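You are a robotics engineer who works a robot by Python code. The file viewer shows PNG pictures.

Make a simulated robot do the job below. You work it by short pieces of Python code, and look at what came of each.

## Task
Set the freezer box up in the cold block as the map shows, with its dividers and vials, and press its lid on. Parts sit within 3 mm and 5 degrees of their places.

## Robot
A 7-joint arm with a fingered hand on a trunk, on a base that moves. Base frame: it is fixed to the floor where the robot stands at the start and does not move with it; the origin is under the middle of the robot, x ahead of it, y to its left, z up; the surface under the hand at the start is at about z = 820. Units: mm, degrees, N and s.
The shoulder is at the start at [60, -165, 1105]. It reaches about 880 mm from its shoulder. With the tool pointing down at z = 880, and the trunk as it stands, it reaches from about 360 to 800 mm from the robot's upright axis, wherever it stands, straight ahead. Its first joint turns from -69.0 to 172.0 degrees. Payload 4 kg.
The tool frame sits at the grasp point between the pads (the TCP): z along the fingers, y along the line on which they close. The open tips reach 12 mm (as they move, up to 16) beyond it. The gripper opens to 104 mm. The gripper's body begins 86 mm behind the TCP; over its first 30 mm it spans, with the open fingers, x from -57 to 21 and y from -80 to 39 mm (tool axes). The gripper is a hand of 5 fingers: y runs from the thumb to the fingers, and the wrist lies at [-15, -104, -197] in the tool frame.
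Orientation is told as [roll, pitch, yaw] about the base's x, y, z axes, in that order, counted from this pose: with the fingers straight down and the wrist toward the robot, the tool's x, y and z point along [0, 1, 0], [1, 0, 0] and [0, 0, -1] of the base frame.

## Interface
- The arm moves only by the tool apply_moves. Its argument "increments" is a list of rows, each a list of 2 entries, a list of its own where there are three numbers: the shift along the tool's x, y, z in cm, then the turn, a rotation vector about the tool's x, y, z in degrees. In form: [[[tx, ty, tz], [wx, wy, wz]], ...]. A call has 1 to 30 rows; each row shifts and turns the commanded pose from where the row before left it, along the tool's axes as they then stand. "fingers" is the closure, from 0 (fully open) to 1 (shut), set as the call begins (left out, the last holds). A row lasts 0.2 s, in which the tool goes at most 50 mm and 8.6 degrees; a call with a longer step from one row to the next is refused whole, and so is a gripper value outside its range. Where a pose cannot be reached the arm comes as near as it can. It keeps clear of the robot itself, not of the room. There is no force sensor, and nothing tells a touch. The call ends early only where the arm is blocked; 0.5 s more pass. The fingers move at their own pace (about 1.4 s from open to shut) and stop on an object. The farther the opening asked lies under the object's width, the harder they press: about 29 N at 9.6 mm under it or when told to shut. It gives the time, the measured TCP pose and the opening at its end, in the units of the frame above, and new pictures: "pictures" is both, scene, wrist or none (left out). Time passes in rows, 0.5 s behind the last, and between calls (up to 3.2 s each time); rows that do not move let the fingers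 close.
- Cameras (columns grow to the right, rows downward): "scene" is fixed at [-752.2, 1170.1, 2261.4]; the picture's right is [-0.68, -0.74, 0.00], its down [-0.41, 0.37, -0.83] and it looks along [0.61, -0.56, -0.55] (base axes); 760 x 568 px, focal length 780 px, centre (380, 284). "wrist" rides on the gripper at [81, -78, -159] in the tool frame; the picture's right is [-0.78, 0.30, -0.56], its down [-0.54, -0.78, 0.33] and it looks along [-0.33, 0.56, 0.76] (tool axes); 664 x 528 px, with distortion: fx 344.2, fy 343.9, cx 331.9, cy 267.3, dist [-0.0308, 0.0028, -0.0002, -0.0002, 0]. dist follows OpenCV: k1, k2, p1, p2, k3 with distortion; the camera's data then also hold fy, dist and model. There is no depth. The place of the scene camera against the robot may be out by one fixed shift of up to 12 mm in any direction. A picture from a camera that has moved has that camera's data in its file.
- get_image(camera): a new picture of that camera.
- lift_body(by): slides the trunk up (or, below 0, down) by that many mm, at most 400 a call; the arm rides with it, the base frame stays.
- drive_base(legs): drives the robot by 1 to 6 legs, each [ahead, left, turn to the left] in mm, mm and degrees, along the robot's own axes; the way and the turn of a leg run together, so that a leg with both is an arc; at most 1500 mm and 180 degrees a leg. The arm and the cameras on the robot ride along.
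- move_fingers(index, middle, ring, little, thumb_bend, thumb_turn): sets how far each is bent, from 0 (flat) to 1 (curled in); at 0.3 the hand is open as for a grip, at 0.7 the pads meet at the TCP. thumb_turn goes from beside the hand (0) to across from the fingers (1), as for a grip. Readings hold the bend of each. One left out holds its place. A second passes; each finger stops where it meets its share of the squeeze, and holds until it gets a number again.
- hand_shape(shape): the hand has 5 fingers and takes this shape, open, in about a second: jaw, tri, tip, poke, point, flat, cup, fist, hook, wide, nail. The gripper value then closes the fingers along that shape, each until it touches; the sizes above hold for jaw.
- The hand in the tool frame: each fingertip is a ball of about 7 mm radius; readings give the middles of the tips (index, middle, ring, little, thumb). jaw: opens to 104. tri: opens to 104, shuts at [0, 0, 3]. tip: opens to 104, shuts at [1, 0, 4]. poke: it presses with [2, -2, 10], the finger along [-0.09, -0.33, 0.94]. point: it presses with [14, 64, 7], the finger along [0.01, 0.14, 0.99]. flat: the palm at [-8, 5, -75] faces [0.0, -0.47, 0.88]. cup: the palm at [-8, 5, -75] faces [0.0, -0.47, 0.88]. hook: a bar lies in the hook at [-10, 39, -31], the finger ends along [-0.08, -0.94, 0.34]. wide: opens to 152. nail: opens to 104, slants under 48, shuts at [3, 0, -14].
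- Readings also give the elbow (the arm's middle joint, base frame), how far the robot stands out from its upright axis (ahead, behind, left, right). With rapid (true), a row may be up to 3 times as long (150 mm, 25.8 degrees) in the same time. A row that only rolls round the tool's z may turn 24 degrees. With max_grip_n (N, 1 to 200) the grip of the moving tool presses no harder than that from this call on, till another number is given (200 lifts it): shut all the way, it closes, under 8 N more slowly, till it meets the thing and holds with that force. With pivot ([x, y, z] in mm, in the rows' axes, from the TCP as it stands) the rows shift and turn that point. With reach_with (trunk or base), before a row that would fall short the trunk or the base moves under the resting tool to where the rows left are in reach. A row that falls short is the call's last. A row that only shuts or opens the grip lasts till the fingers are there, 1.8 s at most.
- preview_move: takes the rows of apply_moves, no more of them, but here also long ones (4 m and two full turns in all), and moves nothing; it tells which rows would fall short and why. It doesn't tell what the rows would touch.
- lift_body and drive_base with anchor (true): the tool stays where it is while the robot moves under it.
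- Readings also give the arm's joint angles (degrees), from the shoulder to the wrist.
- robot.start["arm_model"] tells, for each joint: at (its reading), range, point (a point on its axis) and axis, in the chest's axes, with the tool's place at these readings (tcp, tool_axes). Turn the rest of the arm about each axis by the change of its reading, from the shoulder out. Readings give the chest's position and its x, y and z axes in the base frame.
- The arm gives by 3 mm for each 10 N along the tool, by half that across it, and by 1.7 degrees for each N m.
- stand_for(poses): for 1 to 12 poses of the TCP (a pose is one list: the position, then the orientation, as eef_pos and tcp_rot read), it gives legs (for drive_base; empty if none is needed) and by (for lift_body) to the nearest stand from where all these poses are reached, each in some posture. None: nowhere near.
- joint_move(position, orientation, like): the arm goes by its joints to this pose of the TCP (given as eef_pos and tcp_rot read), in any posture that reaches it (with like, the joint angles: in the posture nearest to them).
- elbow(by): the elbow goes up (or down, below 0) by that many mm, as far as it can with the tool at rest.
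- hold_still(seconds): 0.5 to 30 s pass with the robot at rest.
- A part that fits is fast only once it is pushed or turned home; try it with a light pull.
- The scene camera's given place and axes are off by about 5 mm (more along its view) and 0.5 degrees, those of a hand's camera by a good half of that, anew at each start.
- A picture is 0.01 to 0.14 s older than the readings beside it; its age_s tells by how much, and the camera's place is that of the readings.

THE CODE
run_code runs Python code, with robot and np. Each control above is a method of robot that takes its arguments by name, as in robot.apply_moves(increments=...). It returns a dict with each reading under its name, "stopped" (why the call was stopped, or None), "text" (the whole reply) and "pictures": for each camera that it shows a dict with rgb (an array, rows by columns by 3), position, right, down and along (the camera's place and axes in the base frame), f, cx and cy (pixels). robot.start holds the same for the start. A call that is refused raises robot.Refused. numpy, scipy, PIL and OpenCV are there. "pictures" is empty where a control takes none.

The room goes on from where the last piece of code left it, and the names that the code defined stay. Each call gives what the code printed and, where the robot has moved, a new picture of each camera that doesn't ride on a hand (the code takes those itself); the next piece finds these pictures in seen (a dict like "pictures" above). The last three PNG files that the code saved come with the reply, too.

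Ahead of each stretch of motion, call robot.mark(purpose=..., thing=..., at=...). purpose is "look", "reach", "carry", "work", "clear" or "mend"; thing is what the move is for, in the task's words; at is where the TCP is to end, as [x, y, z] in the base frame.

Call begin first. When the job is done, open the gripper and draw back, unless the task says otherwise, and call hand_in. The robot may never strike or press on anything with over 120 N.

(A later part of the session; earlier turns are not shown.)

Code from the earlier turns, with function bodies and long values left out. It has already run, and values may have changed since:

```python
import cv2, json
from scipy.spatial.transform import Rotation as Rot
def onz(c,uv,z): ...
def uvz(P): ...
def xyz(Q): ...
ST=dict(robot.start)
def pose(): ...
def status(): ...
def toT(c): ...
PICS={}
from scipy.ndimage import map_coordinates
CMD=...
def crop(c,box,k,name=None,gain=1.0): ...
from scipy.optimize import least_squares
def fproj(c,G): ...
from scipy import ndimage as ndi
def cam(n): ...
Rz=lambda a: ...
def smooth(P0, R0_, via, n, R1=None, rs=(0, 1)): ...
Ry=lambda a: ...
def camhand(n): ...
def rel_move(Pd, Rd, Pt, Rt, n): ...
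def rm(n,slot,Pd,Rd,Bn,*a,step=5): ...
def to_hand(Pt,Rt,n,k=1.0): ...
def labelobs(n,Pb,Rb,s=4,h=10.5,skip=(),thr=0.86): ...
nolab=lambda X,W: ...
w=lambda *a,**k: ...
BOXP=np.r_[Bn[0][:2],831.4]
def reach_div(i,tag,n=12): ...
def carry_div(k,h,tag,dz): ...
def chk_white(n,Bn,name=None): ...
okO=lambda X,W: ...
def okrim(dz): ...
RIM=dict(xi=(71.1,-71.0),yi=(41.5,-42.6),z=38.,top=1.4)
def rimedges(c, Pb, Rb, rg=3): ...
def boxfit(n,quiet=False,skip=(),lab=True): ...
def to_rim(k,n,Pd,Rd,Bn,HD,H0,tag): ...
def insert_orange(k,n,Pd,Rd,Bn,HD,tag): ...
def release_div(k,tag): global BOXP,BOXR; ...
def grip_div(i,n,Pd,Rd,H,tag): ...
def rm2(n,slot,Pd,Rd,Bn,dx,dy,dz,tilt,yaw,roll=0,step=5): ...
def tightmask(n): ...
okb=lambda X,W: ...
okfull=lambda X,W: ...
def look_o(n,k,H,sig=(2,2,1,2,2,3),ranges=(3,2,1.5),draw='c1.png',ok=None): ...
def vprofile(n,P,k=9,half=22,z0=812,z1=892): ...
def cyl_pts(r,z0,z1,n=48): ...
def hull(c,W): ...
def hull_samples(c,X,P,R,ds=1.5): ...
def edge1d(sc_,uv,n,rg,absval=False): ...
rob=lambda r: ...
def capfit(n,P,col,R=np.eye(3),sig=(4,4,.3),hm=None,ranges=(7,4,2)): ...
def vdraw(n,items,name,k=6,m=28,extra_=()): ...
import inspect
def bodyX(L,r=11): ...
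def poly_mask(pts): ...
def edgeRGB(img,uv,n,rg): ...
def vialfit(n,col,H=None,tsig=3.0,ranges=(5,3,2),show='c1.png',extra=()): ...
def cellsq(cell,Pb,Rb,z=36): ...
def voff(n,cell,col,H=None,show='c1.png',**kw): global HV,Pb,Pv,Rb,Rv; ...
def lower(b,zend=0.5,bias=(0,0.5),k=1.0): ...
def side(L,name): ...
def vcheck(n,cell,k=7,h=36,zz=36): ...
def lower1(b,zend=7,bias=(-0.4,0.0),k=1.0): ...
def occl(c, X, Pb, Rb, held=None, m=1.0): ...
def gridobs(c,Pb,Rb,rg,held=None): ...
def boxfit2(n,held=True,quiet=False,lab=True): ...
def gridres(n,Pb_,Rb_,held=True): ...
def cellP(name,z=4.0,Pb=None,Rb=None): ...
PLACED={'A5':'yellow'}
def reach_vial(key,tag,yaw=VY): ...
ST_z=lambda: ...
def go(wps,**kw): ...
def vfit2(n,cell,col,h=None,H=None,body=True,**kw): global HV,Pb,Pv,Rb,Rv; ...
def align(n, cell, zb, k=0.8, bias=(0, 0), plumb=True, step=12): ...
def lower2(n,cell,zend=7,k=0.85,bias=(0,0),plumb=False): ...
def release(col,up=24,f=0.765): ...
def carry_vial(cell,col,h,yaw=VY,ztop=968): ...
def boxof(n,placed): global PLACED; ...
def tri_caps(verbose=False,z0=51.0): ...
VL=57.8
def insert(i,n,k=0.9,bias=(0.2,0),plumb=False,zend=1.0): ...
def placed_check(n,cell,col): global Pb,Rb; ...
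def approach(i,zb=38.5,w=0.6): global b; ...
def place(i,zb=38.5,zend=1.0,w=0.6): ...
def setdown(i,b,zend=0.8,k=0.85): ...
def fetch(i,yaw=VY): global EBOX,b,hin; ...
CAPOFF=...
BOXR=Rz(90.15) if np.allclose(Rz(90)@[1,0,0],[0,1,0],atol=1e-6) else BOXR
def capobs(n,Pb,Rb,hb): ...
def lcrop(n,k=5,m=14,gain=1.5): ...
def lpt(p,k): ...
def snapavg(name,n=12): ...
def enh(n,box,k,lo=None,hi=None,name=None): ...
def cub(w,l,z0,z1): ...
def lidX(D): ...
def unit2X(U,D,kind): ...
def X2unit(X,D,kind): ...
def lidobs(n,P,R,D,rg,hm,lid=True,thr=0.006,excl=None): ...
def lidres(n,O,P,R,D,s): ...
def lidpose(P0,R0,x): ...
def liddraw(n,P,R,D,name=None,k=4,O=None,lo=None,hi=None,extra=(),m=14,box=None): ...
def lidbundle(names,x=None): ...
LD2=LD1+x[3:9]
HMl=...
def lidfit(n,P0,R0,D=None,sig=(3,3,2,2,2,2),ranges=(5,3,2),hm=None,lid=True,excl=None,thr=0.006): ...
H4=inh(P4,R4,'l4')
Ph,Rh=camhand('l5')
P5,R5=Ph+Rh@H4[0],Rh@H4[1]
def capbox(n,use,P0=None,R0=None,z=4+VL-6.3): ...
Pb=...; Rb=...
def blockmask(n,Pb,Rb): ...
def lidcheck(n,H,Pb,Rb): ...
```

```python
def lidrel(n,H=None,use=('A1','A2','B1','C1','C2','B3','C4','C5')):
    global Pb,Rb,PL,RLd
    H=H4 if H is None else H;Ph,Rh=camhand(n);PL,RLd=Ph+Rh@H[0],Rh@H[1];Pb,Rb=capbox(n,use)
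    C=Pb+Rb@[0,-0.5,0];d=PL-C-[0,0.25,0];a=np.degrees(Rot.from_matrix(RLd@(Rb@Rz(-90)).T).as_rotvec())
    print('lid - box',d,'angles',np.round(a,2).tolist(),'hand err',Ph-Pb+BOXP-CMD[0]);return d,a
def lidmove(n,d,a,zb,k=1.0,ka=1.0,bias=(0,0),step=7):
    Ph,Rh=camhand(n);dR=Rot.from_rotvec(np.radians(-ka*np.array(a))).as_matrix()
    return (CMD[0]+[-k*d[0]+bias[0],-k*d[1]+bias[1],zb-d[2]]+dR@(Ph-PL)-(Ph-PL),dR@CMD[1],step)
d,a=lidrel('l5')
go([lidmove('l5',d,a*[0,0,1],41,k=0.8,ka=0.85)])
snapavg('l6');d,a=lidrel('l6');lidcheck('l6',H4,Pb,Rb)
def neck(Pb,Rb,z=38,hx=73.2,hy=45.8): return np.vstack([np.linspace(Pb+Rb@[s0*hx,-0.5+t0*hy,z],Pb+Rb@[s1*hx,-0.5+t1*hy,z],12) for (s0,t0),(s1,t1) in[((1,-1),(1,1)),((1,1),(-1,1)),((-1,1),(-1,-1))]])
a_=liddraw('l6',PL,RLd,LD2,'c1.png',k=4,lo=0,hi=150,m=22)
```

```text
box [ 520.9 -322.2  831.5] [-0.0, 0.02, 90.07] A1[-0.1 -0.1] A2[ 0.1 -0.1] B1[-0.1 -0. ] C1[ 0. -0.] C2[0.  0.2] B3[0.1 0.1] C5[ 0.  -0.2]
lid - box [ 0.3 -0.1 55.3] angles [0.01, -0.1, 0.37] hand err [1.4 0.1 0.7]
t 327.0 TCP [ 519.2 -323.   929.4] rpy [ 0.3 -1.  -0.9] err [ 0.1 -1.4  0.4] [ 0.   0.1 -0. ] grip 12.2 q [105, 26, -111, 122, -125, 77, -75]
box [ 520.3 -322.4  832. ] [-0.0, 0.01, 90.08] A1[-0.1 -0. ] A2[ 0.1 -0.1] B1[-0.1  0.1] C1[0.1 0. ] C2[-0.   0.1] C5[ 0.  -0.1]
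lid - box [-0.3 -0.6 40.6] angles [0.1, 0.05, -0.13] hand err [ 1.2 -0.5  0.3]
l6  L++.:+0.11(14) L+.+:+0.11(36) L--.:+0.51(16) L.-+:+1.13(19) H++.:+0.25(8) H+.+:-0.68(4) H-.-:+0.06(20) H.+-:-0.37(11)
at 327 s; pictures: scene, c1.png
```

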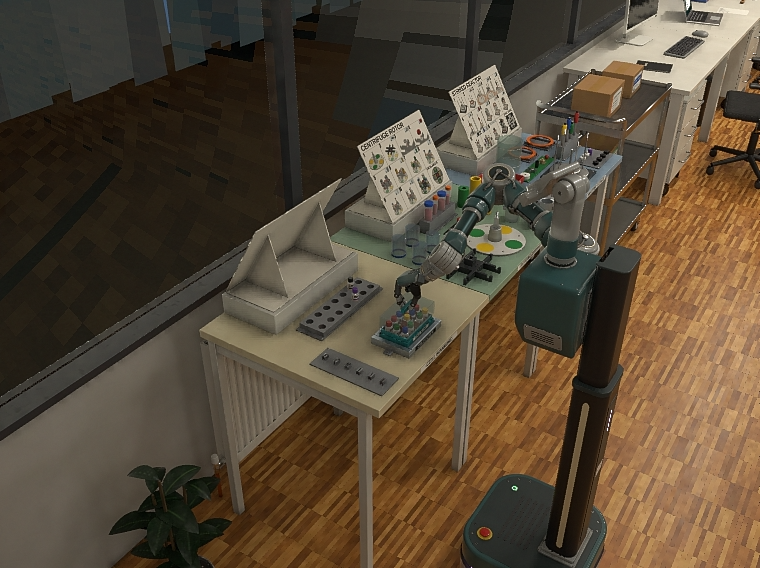

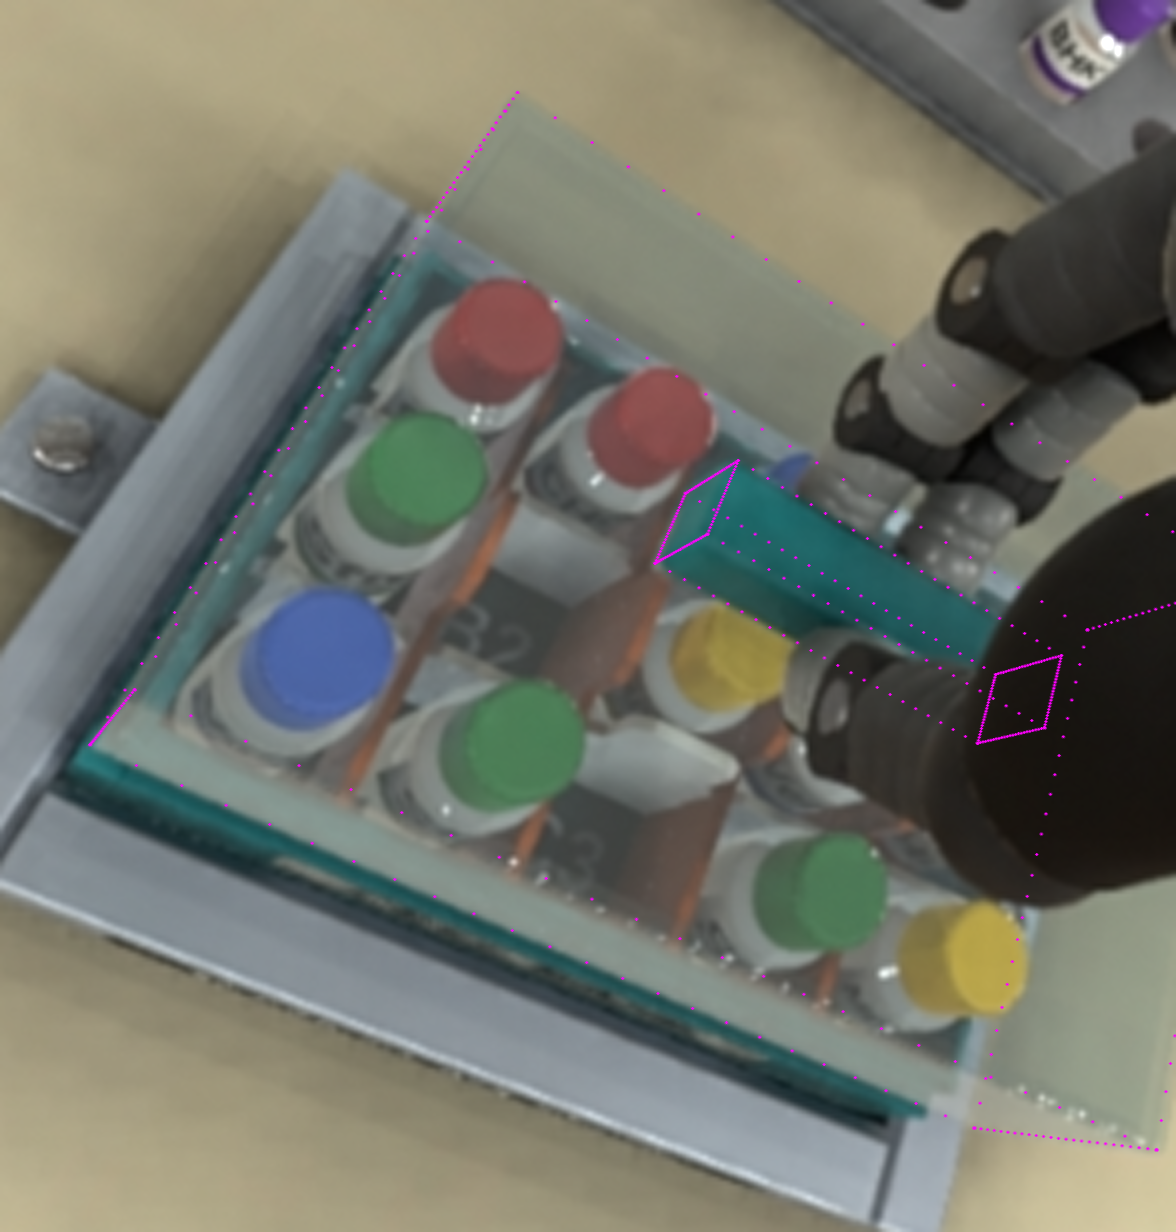

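```python
robot.mark(purpose='work',thing='lid',at=xyz(CMD[0]+[0,0,-22]).tolist())
P_,R_,_=lidmove('l6',d,a*0,38.5,k=0.9)
go([(P_,R_,5),(P_-[0,0,10.5],R_,4)])
snapavg('l7');d,a=lidrel('l7');lidcheck('l7',H4,Pb,Rb);print(ST['fingertips'])
a_=liddraw('l7',PL,RLd,LD2,'c1.png',k=4,lo=0,hi=150,m=22)
```

```text
t 328.3 TCP [ 519.7 -319.9  917.4] rpy [ 0.3 -1.  -0.9] err [0.3 1.2 1. ] [ 0.   0.1 -0. ] grip 12.1 q [104, 25, -112, 121, -127, 77, -74]
box [ 519.8 -323.3  831.3] [-0.01, -0.0, 90.05] A1[-0.1  0. ] A2[ 0.2 -0.1] C1[ 0.  -0.1] C2[-0.1  0.2]
lid - box [-0.5  0.7 27.7] angles [0.13, 0.02, -0.07] hand err [0.7 0.3 0.1]
l7  L++.:+0.28(10) L+.+:-0.01(36) L--.:+0.17(10) L.-+:+1.11(19) H++.:+0.29(8) H+.+:-0.58(4) H-.-:+0.13(20) H.+-:-0.53(11)
[[8.1, 13.0, 4.3], [-8.6, 13.2, 2.1], [-24.6, -4.2, -65.2], [-37.3, -6.6, -70.3], [-0.9, -11.4, 2.5]]
at 328 s; pictures: scene, c1.png
```

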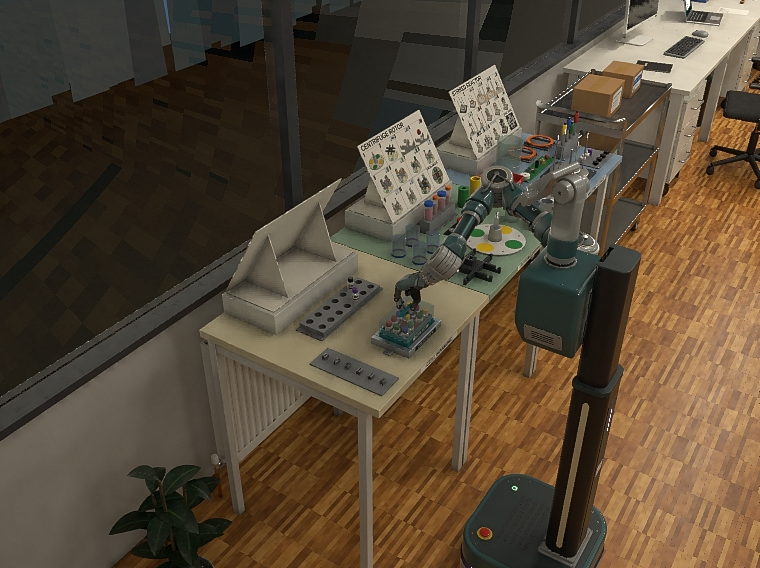

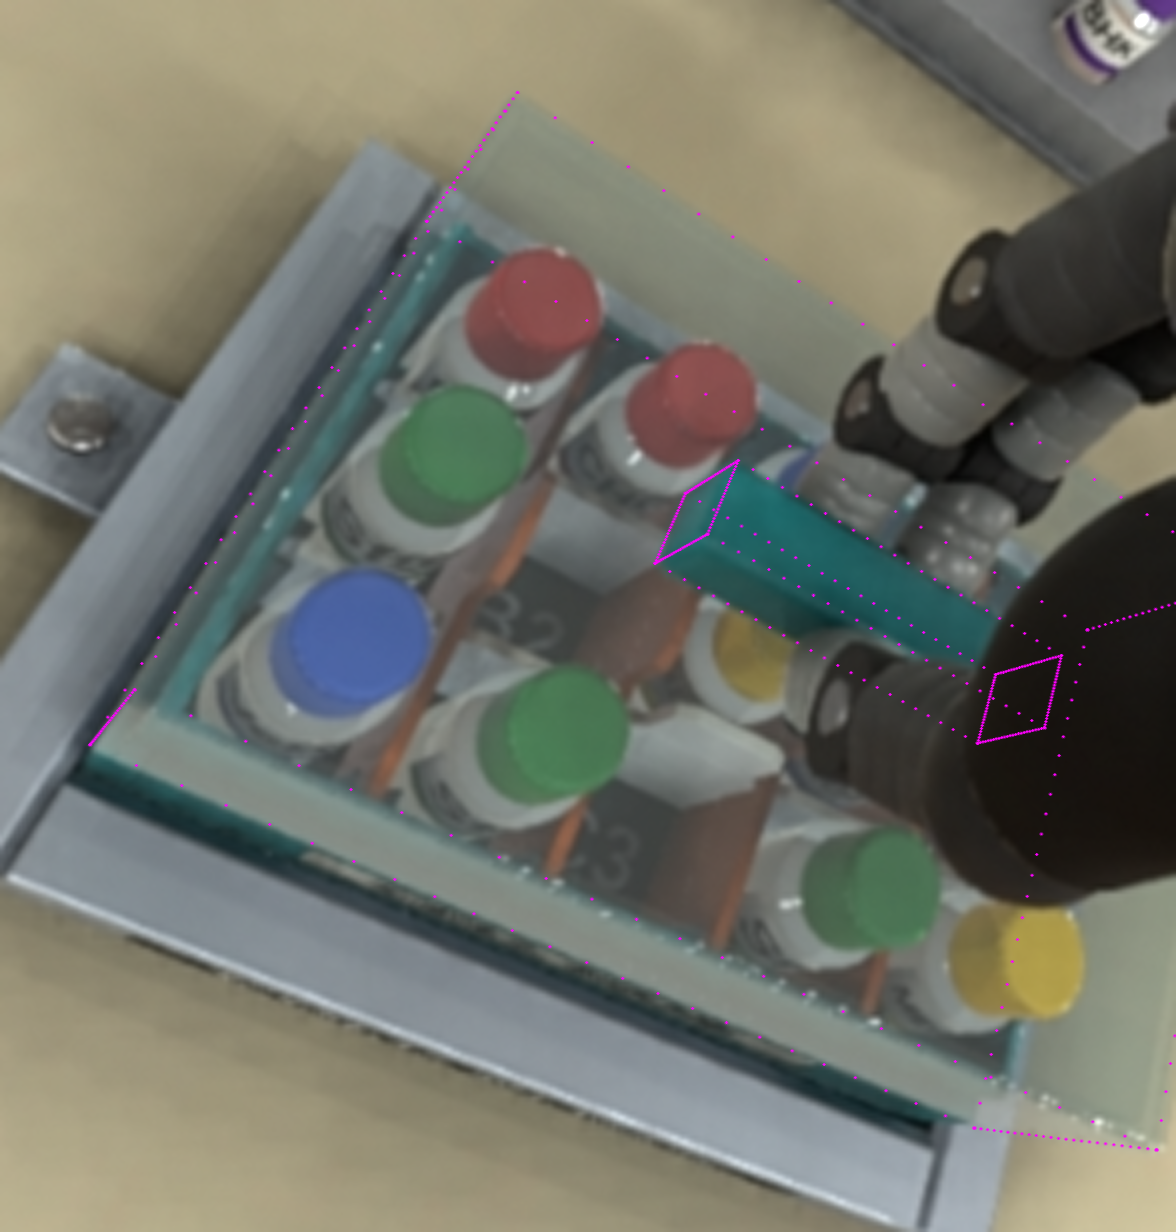

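```python
Pb1,Rb1=capbox('l1',['A5','B5']);c=cam('l1')
pts={'sh_near':(155,912),'sh_far':(704,358),'neckbase_near':(135,868),'neckbase_far':(668,345)}
for k_,p in pts.items():
    uv=np.array(p)/5+[0,60]-.5
    print(k_,[(z,np.round(Rb1.T@(onz(c,uv,Pb1[2]+z).ravel()-Pb1)+[0,.5,0],1)[:2].tolist()) for z in(20,22,24,26,28)])
c=cam('l5');Pb5,Rb5=capbox('l5',['A1','A2','B1','C1','C2','B3','C5']);uv0=fproj(c,lidX(LD2)[0]@R5.T+P5);bx=np.array([int(uv0[:,0].min()-30),int(uv0[:,1].min()-30)])
for k_,p in {'sh_+v':(95,806),'sh_-v':(912,1150)}.items():
    uv=np.array(p)/4+bx-.5;print(k_,[(z,np.round(Rb5.T@(onz(c,uv,Pb5[2]+z).ravel()-Pb5)+[0,.5,0],1)[:2].tolist()) for z in(20,22,24,26,28)])
side([enh('l5',(85,380,175,460),7,0,140),enh('l7',(85,380,175,460),7,0,140)],'c1.png')
```

```text
box [ 521.4 -323.3  831.4] [-0.0, -0.0, 90.19] A5[0.1 0. ] B5[-0.1 -0. ]
sh_near [(20, [-76.5, 46.8]), (22, [-77.1, 47.4]), (24, [-77.7, 48.0]), (26, [-78.4, 48.6]), (28, [-79.0, 49.1])]
sh_far [(20, [-76.2, -51.0]), (22, [-76.8, -49.5]), (24, [-77.4, -48.0]), (26, [-78.0, -46.4]), (28, [-78.7, -44.9])]
neckbase_near [(20, [-72.4, 43.8]), (22, [-73.1, 44.4]), (24, [-73.7, 45.0]), (26, [-74.4, 45.6]), (28, [-75.1, 46.2])]
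neckbase_far [(20, [-72.1, -49.4]), (22, [-72.8, -48.0]), (24, [-73.5, -46.5]), (26, [-74.1, -45.0]), (28, [-74.8, -43.5])]
box [ 520.9 -322.2  831.5] [-0.0, 0.02, 90.07] A1[-0.1 -0.1] A2[ 0.1 -0.1] B1[-0.1 -0. ] C1[ 0. -0.] C2[0.  0.2] B3[0.1 0.1] C5[ 0.  -0.2]
sh_+v [(20, [77.3, 48.4]), (22, [77.4, 48.6]), (24, [77.4, 48.9]), (26, [77.4, 49.2]), (28, [77.4, 49.4])]
sh_-v [(20, [-80.9, 46.9]), (22, [-79.6, 47.1]), (24, [-78.3, 47.4]), (26, [-77.0, 47.7]), (28, [-75.7, 48.0])]
at 328 s; pictures: c1.png
```

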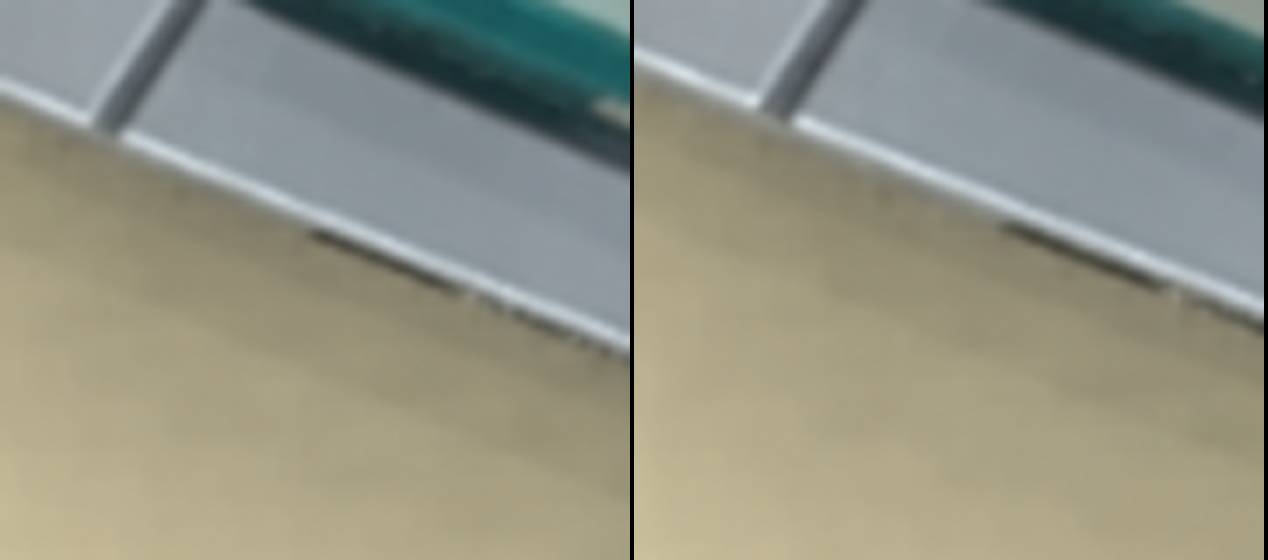

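```python
Z7=CMD[0].copy()
go([(Z7+[0.2,-0.3,-9.5],CMD[1],2.5)],post=1)
snapavg('l8');d,a=lidrel('l8');lidcheck('l8',H4,Pb,Rb);print(ST['fingertips'])
def lidfit2(n,H,Pb,Rb):
    m=blockmask(n,Pb,Rb);Ph,Rh=camhand(n)
    ex=lambda uv:(m[np.clip(uv[:,1].astype(int),0,527),np.clip(uv[:,0].astype(int),0,663)]>0)
    return m
a_=liddraw('l8',PL,RLd,LD2,'c1.png',k=4,lo=0,hi=150,m=22)
```

```text
t 329.4 TCP [ 520.4 -320.1  914.2] rpy [ 0.6 -1.2 -1. ] err [0.7 1.3 7.3] [ 0.3 -0.1 -0.1] grip 12.4 q [103, 25, -112, 121, -127, 76, -74]
box [ 521.1 -323.   831.4] [-0.01, -0.0, 90.04] A1[-0.  0.] A2[ 0.1 -0. ] C1[ 0.1 -0.1] C2[-0.2  0.2]
lid - box [ 0.8  0.3 24.8] angles [0.31, -0.12, -0.16] hand err [ 1.7 -0.   6.6]
l8  L++.:+0.92(10) L+.+:-0.77(36) L--.:+0.52(9) L.-+:+1.31(19) H++.:+0.21(8) H+.+:-0.70(4) H-.-:+0.45(20) H.+-:-0.38(11)
[[9.7, 12.1, 2.9], [-8.6, 13.2, 2.1], [-24.6, -4.2, -65.2], [-37.3, -6.6, -70.3], [-0.9, -11.4, 2.5]]
at 329 s; pictures: scene, c1.png
```

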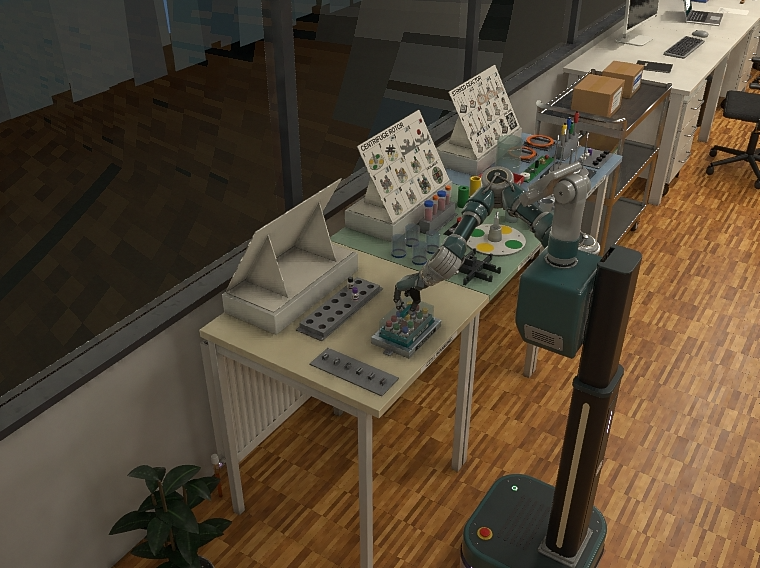

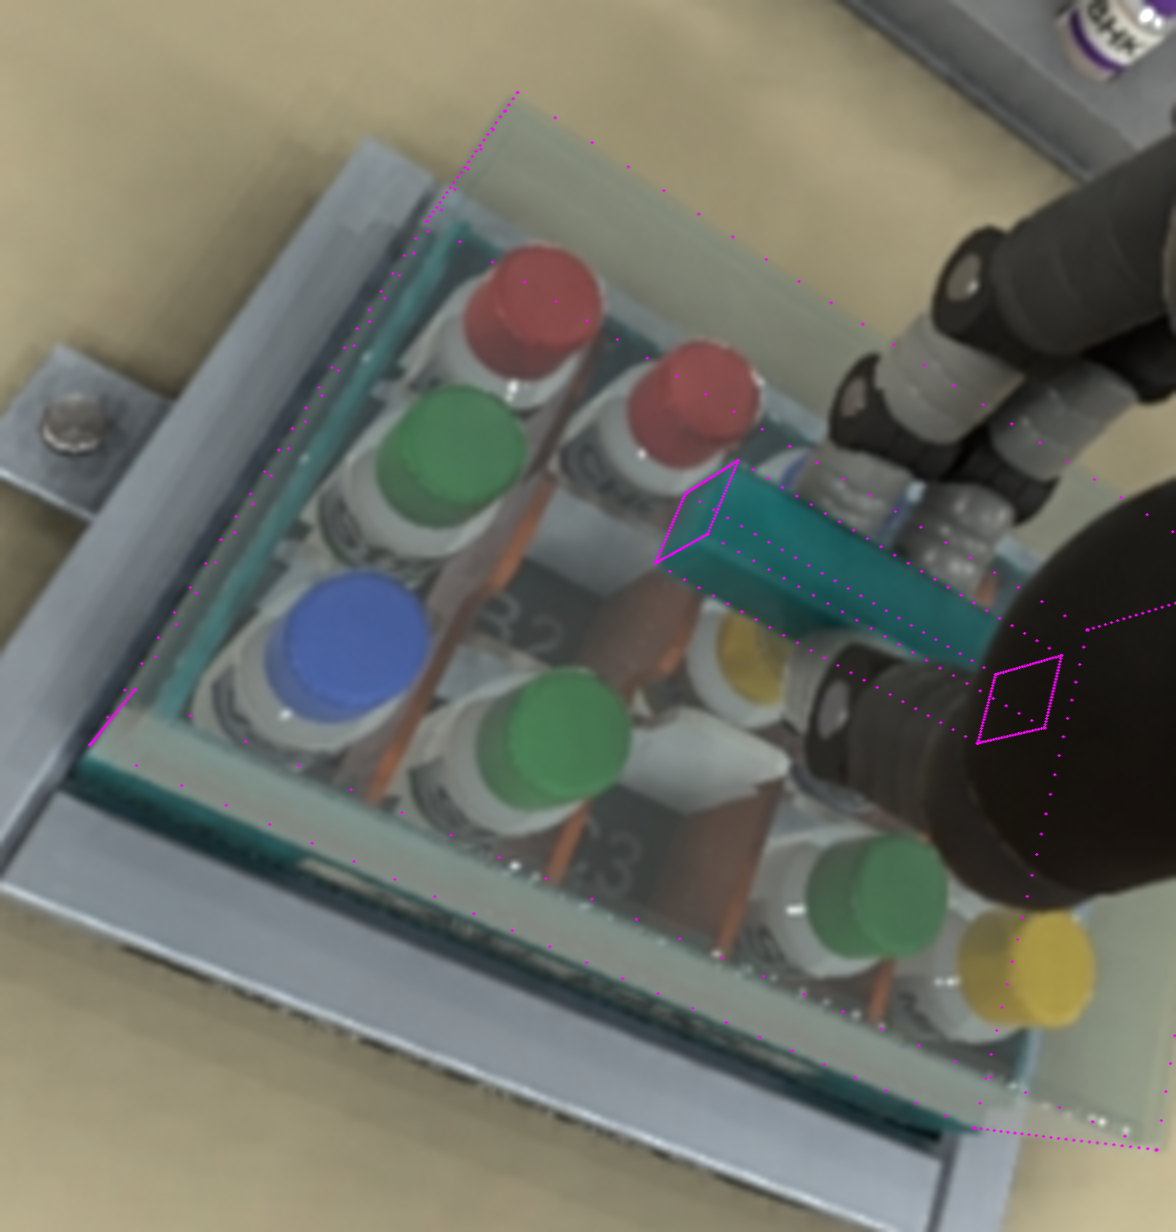

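```python
go([(Z7+[0.0,-0.3,-14.5],CMD[1],2.5)],post=1)
snapavg('l9');d,a=lidrel('l9');lidcheck('l9',H4,Pb,Rb);print(ST['fingertips'])
a_=liddraw('l9',PL,RLd,LD2,'c1.png',k=4,lo=0,hi=150,m=22)
```

```text
t 330.3 TCP [ 520.  -321.   912.5] rpy [ 0.7 -1.  -0.8] err [ 0.5  0.3 10.6] [0.4 0.1 0.1] grip 11.8 q [103, 25, -112, 120, -127, 76, -74]
box [ 521.3 -323.1  831.1] [-0.01, 0.0, 90.12] A1[-0.1 -0. ] A2[ 0.2 -0.1] C1[ 0.  -0.1] C2[-0.1  0.2]
lid - box [ 0.8  0.5 23.6] angles [0.37, 0.01, -0.11] hand err [ 2.   0.1 10.5]
l9  L++.:+0.29(9) L+.+:-1.05(36) L--.:+0.85(8) L.-+:+1.58(19) H++.:-0.60(8) H+.+:-1.11(4) H-.-:+0.82(20) H.+-:-1.08(11)
[[8.4, 11.5, 4.0], [-8.6, 13.2, 2.1], [-24.6, -4.2, -65.2], [-37.3, -6.6, -70.3], [-0.8, -11.9, 2.0]]
at 330 s; pictures: scene, c1.png
```

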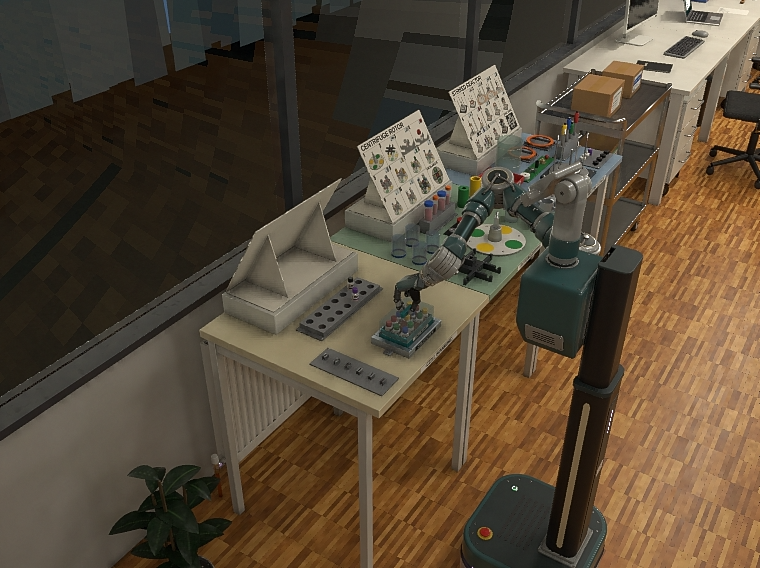

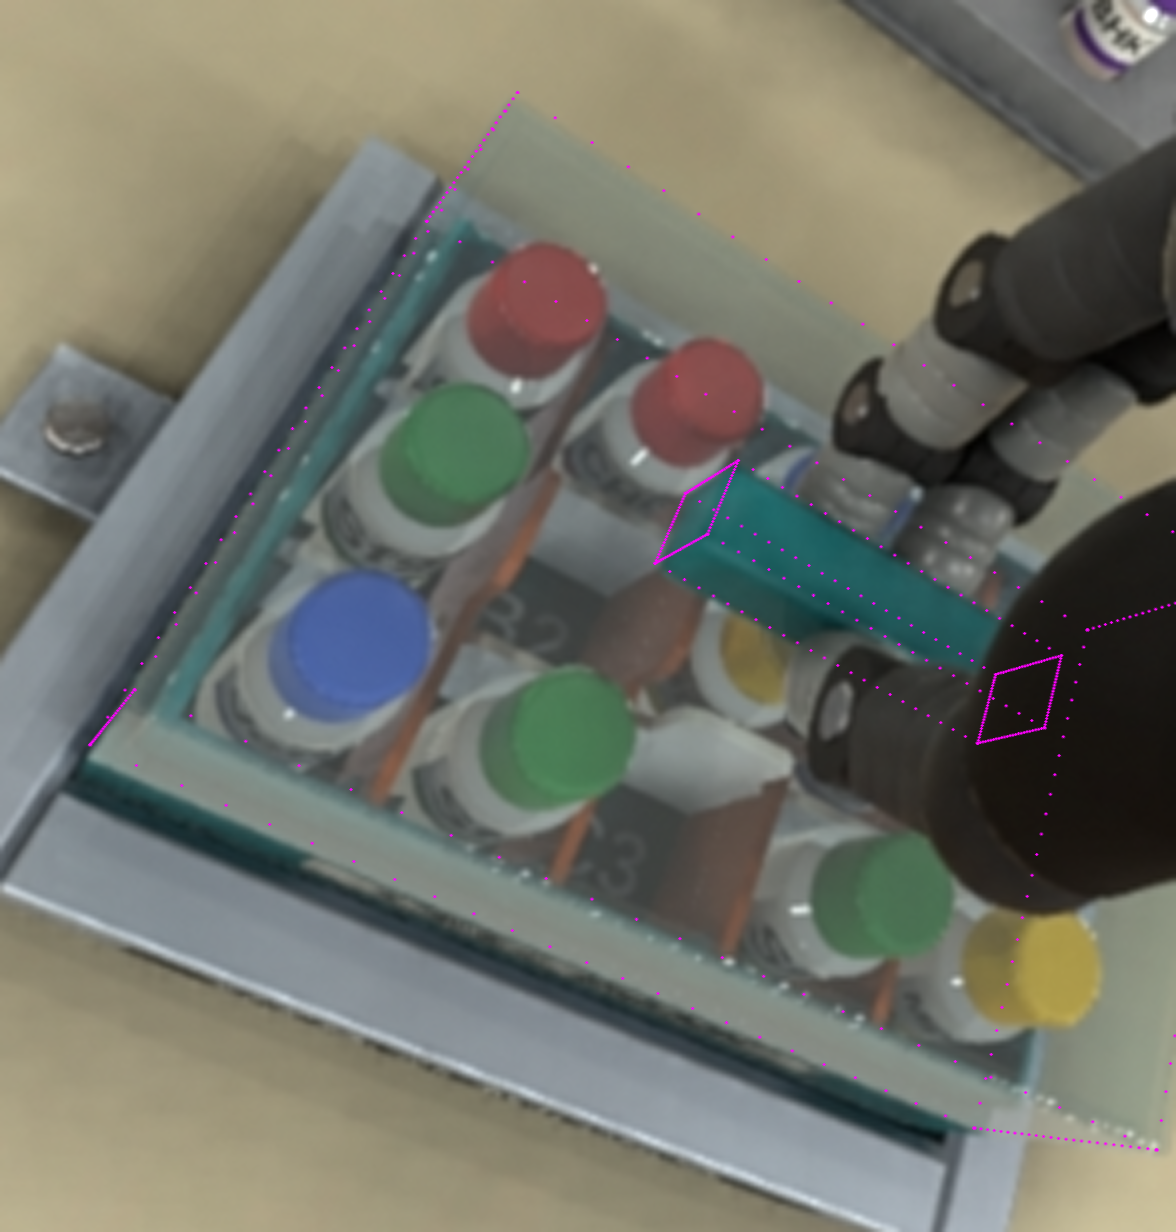

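```python
go([(Z7+[0.1,-0.3,-5.5],CMD[1],5),(Z7+[0.1,-0.3,-1.4],CMD[1],2.1)])
snapavg('l10');d,a=lidrel('l10');lidcheck('l10',H4,Pb,Rb);print(ST['fingertips'])
def reg(n0,n1,ctr,r=14):
    a,b_=[PICS[n]['avg'] for n in(n0,n1)];x,y=ctr;yy,xx=np.mgrid[y-r:y+r+1,x-r:x+r+1].astype(float)
    def samp(im,dx,dy):
        v=np.stack([map_coordinates(ndi.gaussian_filter(im[...,ch],0.8),[yy+dy,xx+dx],order=1) for ch in range(3)]);v=v-v.mean((1,2),keepdims=True);return (v/v.std()).ravel()
    A_=samp(a,0,0);best=min(((np.sum((samp(b_,dx,dy)-A_)**2),dx,dy) for dx in range(-4,5,2) for dy in range(-4,5,2)))
    o=least_squares(lambda p:samp(b_,*p)-A_,np.array(best[1:],float)+.1,loss='soft_l1',f_scale=.3);return o.x
c=cam('l9');Pb9,Rb9=capbox('l9',['A1','A2','C1','C2'])
feat={k_:fproj(c,cellP(k_,56,Pb9,Rb9)[None])[0] for k_ in['A1','A2','C1','C2','C4','C5']}
uv0=fproj(c,lidX(LD2)[0]@(camhand('l9')[1]@H4[1]).T+camhand('l9')[0]+camhand('l9')[1]@H4[0]);bx=np.array([int(uv0[:,0].min()-22),int(uv0[:,1].min()-22)])
for k_,p in {'bar':(700,520),'lidcorner':(520,105),'ear':(75,425),'blockfar':(380,160),'blocknear':(20,880),'blockright':(950,1200)}.items(): feat[k_]=np.array(p)/4+bx
for pair in[('l9','l10'),('l7','l9')]:
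    print(pair,' '.join('%s%s'%(k_,np.round(reg(*pair,np.round(p).astype(int)),1)) for k_,p in feat.items()))
print('per mm of camera rise',' '.join('%s%s'%(k_,np.round((lambda X:fproj(c,X-[0,0,1])-fproj(c,X))(onz(c,p,z).reshape(1,3))[0],2)) for k_,p,z in[('C2',feat['C2'],887),('C5',feat['C5'],887),('A2',feat['A2'],887),('blockright',feat['blockright'],843),('blockfar',feat['blockfar'],843)]))
a_=liddraw('l10',PL,RLd,LD2,'c1.png',k=4,lo=0,hi=150,m=22)
```

```text
t 331.4 TCP [ 518.8 -319.7  914.2] rpy [ 0.5 -0.9 -0.9] err [-0.7  1.6 -0.8] [ 0.2  0.2 -0. ] grip 10.7 q [103, 25, -112, 121, -127, 77, -74]
box [ 521.  -321.5  830.5] [-0.01, 0.01, 89.78] A1[-0.2 -0.1] A2[ 0.2 -0.1] C1[ 0. -0.] C2[-0.1  0.3]
lid - box [ 0.6  0.1 24.5] angles [0.12, 0.07, 0.12] hand err [ 1.7 -0.  -1.8]
l10  L++.:+0.28(9) L+.+:-1.24(36) L--.:+1.06(9) L.-+:+0.90(19) H++.:+0.04(8) H+.+:-1.30(4) H-.-:+0.95(20) H.+-:-0.13(11)
[[8.4, 11.5, 4.0], [-8.6, 13.2, 2.1], [-24.6, -4.2, -65.2], [-37.3, -6.6, -70.3], [-0.3, -10.3, 1.8]]
box [ 521.3 -323.1  831.1] [-0.01, 0.0, 90.12] A1[-0.1 -0. ] A2[ 0.2 -0.1] C1[ 0.  -0.1] C2[-0.1  0.2]
('l9', 'l10') A1[-0.4 -0.1] A2[-0.3 -0.1] C1[-0.5 -1.2] C2[-1.  -0.7] C4[-0.8 -0.6] C5[-1.2 -0.1] bar[-0.7 -0.2] lidcorner[0.2 0.2] ear[ 0.9 -0.1] blockfar[0.3 0.3] blocknear[ 1.6 -0.7] blockright[-1.1 -1.3]
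('l7', 'l9') A1[ 1.3 -1.3] A2[ 1.6 -0.4] C1[0.2 1. ] C2[1.3 1.2] C4[2.6 2.2] C5[3.8 2.2] bar[0.8 0.2] lidcorner[-0.8  1. ] ear[-0.7  0.5] blockfar[ 0.5 -0.9] blocknear[-1.5  2.6] blockright[3.3 3.5]
per mm of camera rise C2[-0.7  0.3] C5[-1.  0.] A2[-0.7  0.5] blockright[-0.8 -0.2] blockfar[-0.4  0.6]
at 331 s; pictures: scene, c1.png
```

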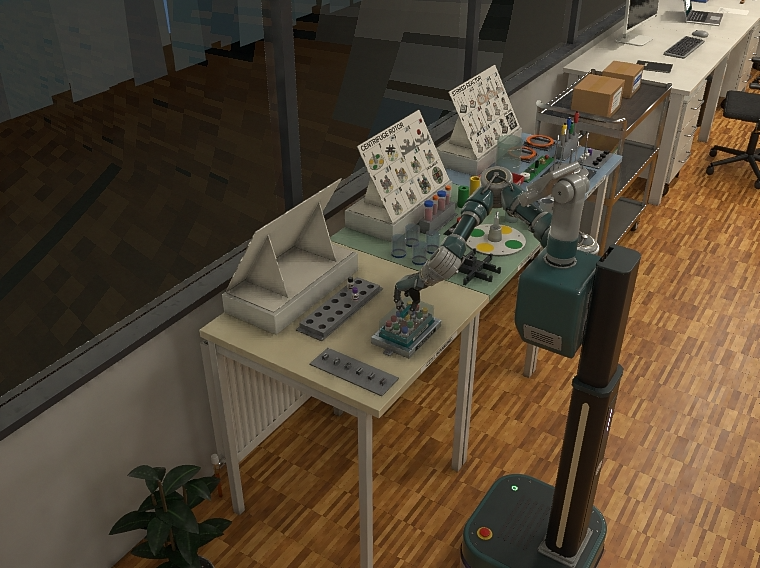

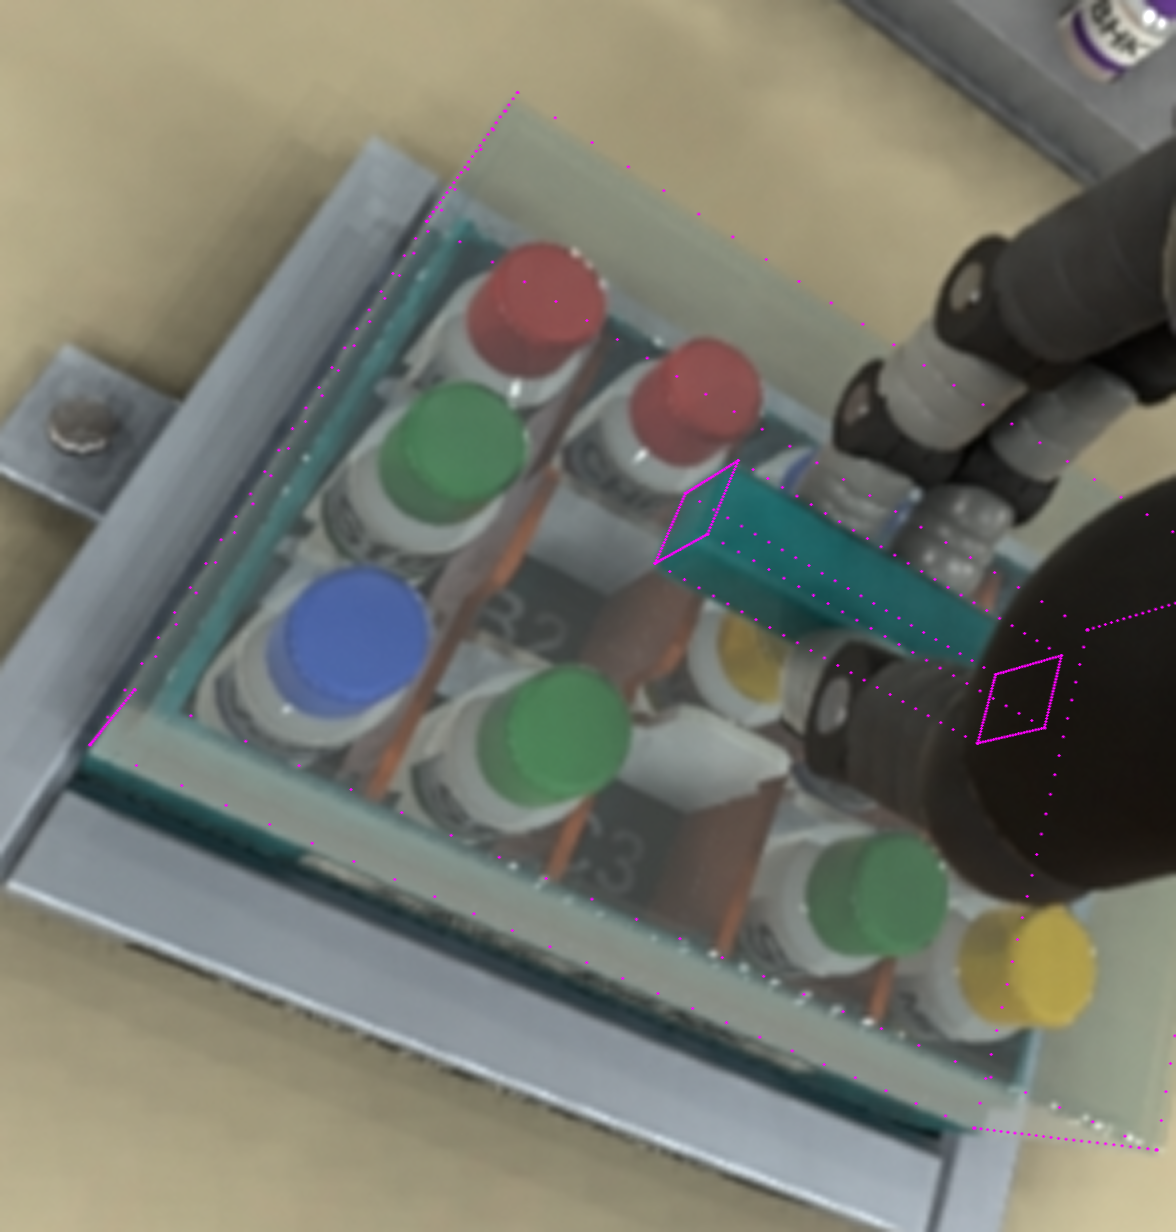

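```python
go([(CMD[0]+[0,0,1.3],CMD[1])])
snapavg('l11',16);d,a=lidrel('l11');lidcheck('l11',H4,Pb,Rb)
feat2=dict(feat);Zf={k_:887.0 for k_ in['A1','A2','C1','C2','C4','C5']}
for k_,p,z in[('B1',fproj(c,cellP('B1',56,Pb9,Rb9)[None])[0],887),('lB2',fproj(c,cellP('B2',4,Pb9,Rb9)[None])[0],835.3),('lC3',fproj(c,cellP('C3',4,Pb9,Rb9)[None])[0],835.3)]: feat2[k_]=p;Zf[k_]=z
Zb={'ear':823.,'blockfar':843.,'blocknear':843.,'blockright':843.}
feat2['gapfar']=np.array((430,185))/4+bx;Zb['gapfar']=843.;feat2['ear2']=np.array((60,350))/4+bx;Zb['ear2']=822.
def rise(pair,Z):
    X=np.array([onz(c,np.round(feat2[k_]),z).ravel() for k_,z in Z.items()]);s=np.array([reg(*pair,np.round(feat2[k_]).astype(int),r=13) for k_ in Z]);C=np.array([521.,-322,860])
    f=lambda x:np.r_[((fproj(c,(X-C)@Rot.from_rotvec(np.radians(x[3:])).as_matrix().T+C+x[:3])-fproj(c,X)-s)/0.15).ravel(),x[3:]/0.3]
    o=least_squares(f,np.zeros(6),loss='soft_l1');return np.round(o.x,2).tolist()
for pair in[('l7','l9'),('l9','l10'),('l10','l11'),('l9','l11')]: print(pair,'box',rise(pair,Zf),'block',rise(pair,Zb))
```

```text
t 332.1 TCP [ 518.7 -321.2  917.2] rpy [ 0.4 -0.9 -0.8] err [-0.9  0.1  0.9] [0.1 0.2 0.1] grip 10.6 q [104, 25, -112, 121, -127, 77, -74]
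box [ 520.1 -321.7  832.8] [-0.02, -0.0, 89.92] A1[ 0. -0.] A2[ 0.3 -0.2] C1[-0.1  0.1] C2[-0.1 -0. ]
lid - box [ 0.1  0.2 26.2] angles [-0.01, 0.02, 0.08] hand err [ 1.2  0.1 -1.4]
l11  L++.:+0.50(9) L+.+:-1.47(36) L--.:+1.39(10) L.-+:+0.54(19) H++.:+0.32(8) H+.+:-1.27(4) H-.-:+1.01(20) H.+-:+0.08(11)
('l7', 'l9') box [-1.56, 0.27, 4.38, 0.01, -0.06, 0.11] block [-1.72, 0.03, 4.2, -0.3, -0.06, -0.03]
('l9', 'l10') box [0.34, 0.22, -0.82, -0.0, -0.07, -0.28] block [0.69, -0.46, -1.61, 0.27, -0.13, 0.04]
('l10', 'l11') box [-0.32, 0.22, -0.12, 0.06, 0.23, -0.03] block [0.58, 0.36, -1.82, 0.15, 0.26, -0.06]
('l9', 'l11') box [-0.04, 0.48, -0.85, 0.02, 0.13, -0.32] block [1.26, -0.13, -3.41, 0.48, 0.13, -0.02]
at 332 s; pictures: scene
```

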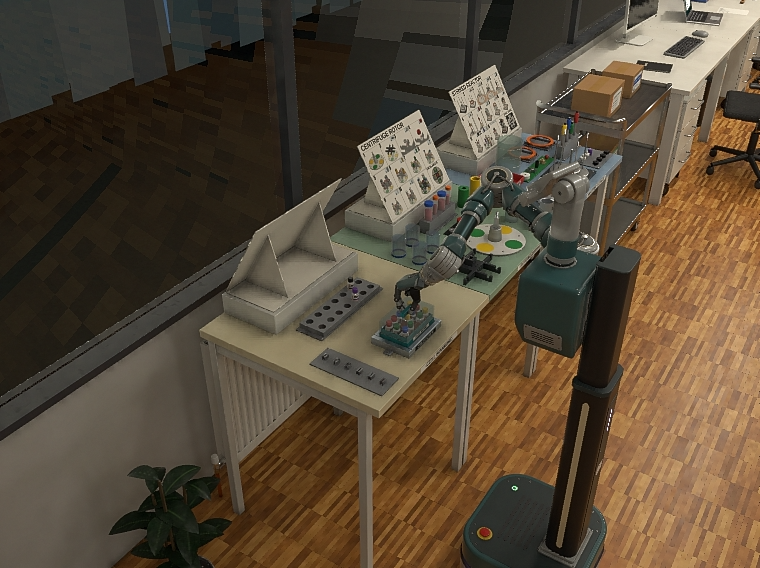

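```python
go([(CMD[0]+[0.2,-0.8,-6.2],CMD[1],2.2)])
snapavg('l12',16);d,a=lidrel('l12')
for pair in[('l9','l12')]: print(pair,'box',rise(pair,Zf),'block',rise(pair,Zb))
```

```text
t 332.8 TCP [ 519.8 -320.9  913.4] rpy [ 0.6 -1.2 -0.8] err [0.  1.3 3.3] [ 0.3 -0.1  0.1] grip 10.7 q [103, 26, -112, 121, -128, 76, -74]
box [ 521.7 -322.3  831.3] [0.0, 0.0, 89.94] A1[-0.1 -0. ] A2[ 0.1 -0.1] C1[0.  0.1]
lid - box [ 0.4  0.  24.3] angles [0.29, -0.27, 0.17] hand err [1.1 0.5 2.9]
('l9', 'l12') box [0.22, 0.67, -0.46, 0.18, -0.07, -0.33] block [0.28, 0.36, -0.44, 0.16, 0.08, -0.07]
at 333 s; pictures: scene
```

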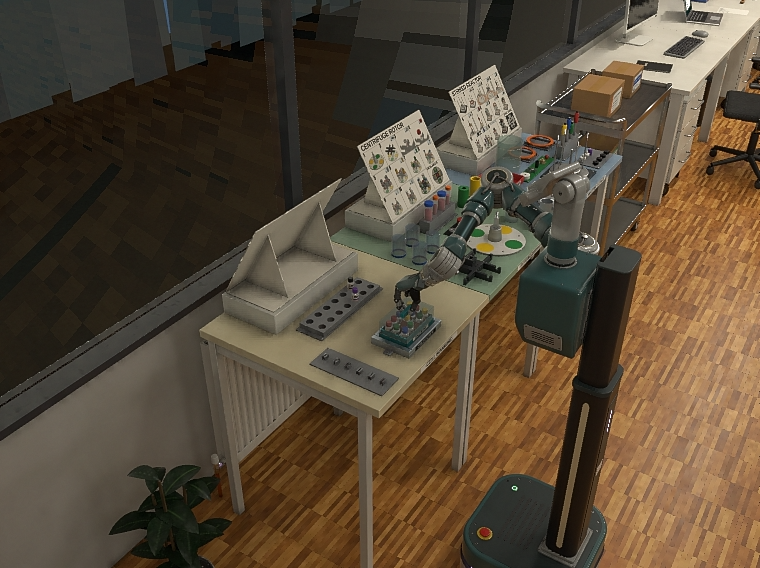

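```python
TF=np.array([480.,-405,1005]);robot.mark(purpose='clear',thing='lid',at=xyz(TF).tolist())
go([(CMD[0]+[0,0,2.8],CMD[1])],quiet=True)
P0=CMD[0].copy()
go([(P0+[0,0,0.5],CMD[1],49),(P0+[0,0,6],CMD[1],49),(P0+[0,0,22],CMD[1],49)]+smooth(P0+[0,0,22],CMD[1],[P0+[-6,-12,55],TF],5),fingers=0.0,pre=1)
snapavg('z1',16);a=enh('z1',(60,130,330,400),4,0,170,'c1.png')
s=toT(robot.get_image(camera='scene')['pictures']['scene']);crop(s,(280,255,490,405),6,'c2.png',1.2)
```

```text
t 340.4 TCP [ 477.4 -405.8 1006. ] rpy [ 0.6 -1.2 -0.9] err [-2.6 -0.8  1. ] [ 0.3 -0.1 -0. ] grip 97.5 q [116, 44, -107, 135, -115, 79, -84]
at 343 s; pictures: scene, c1.png, c2.png
```

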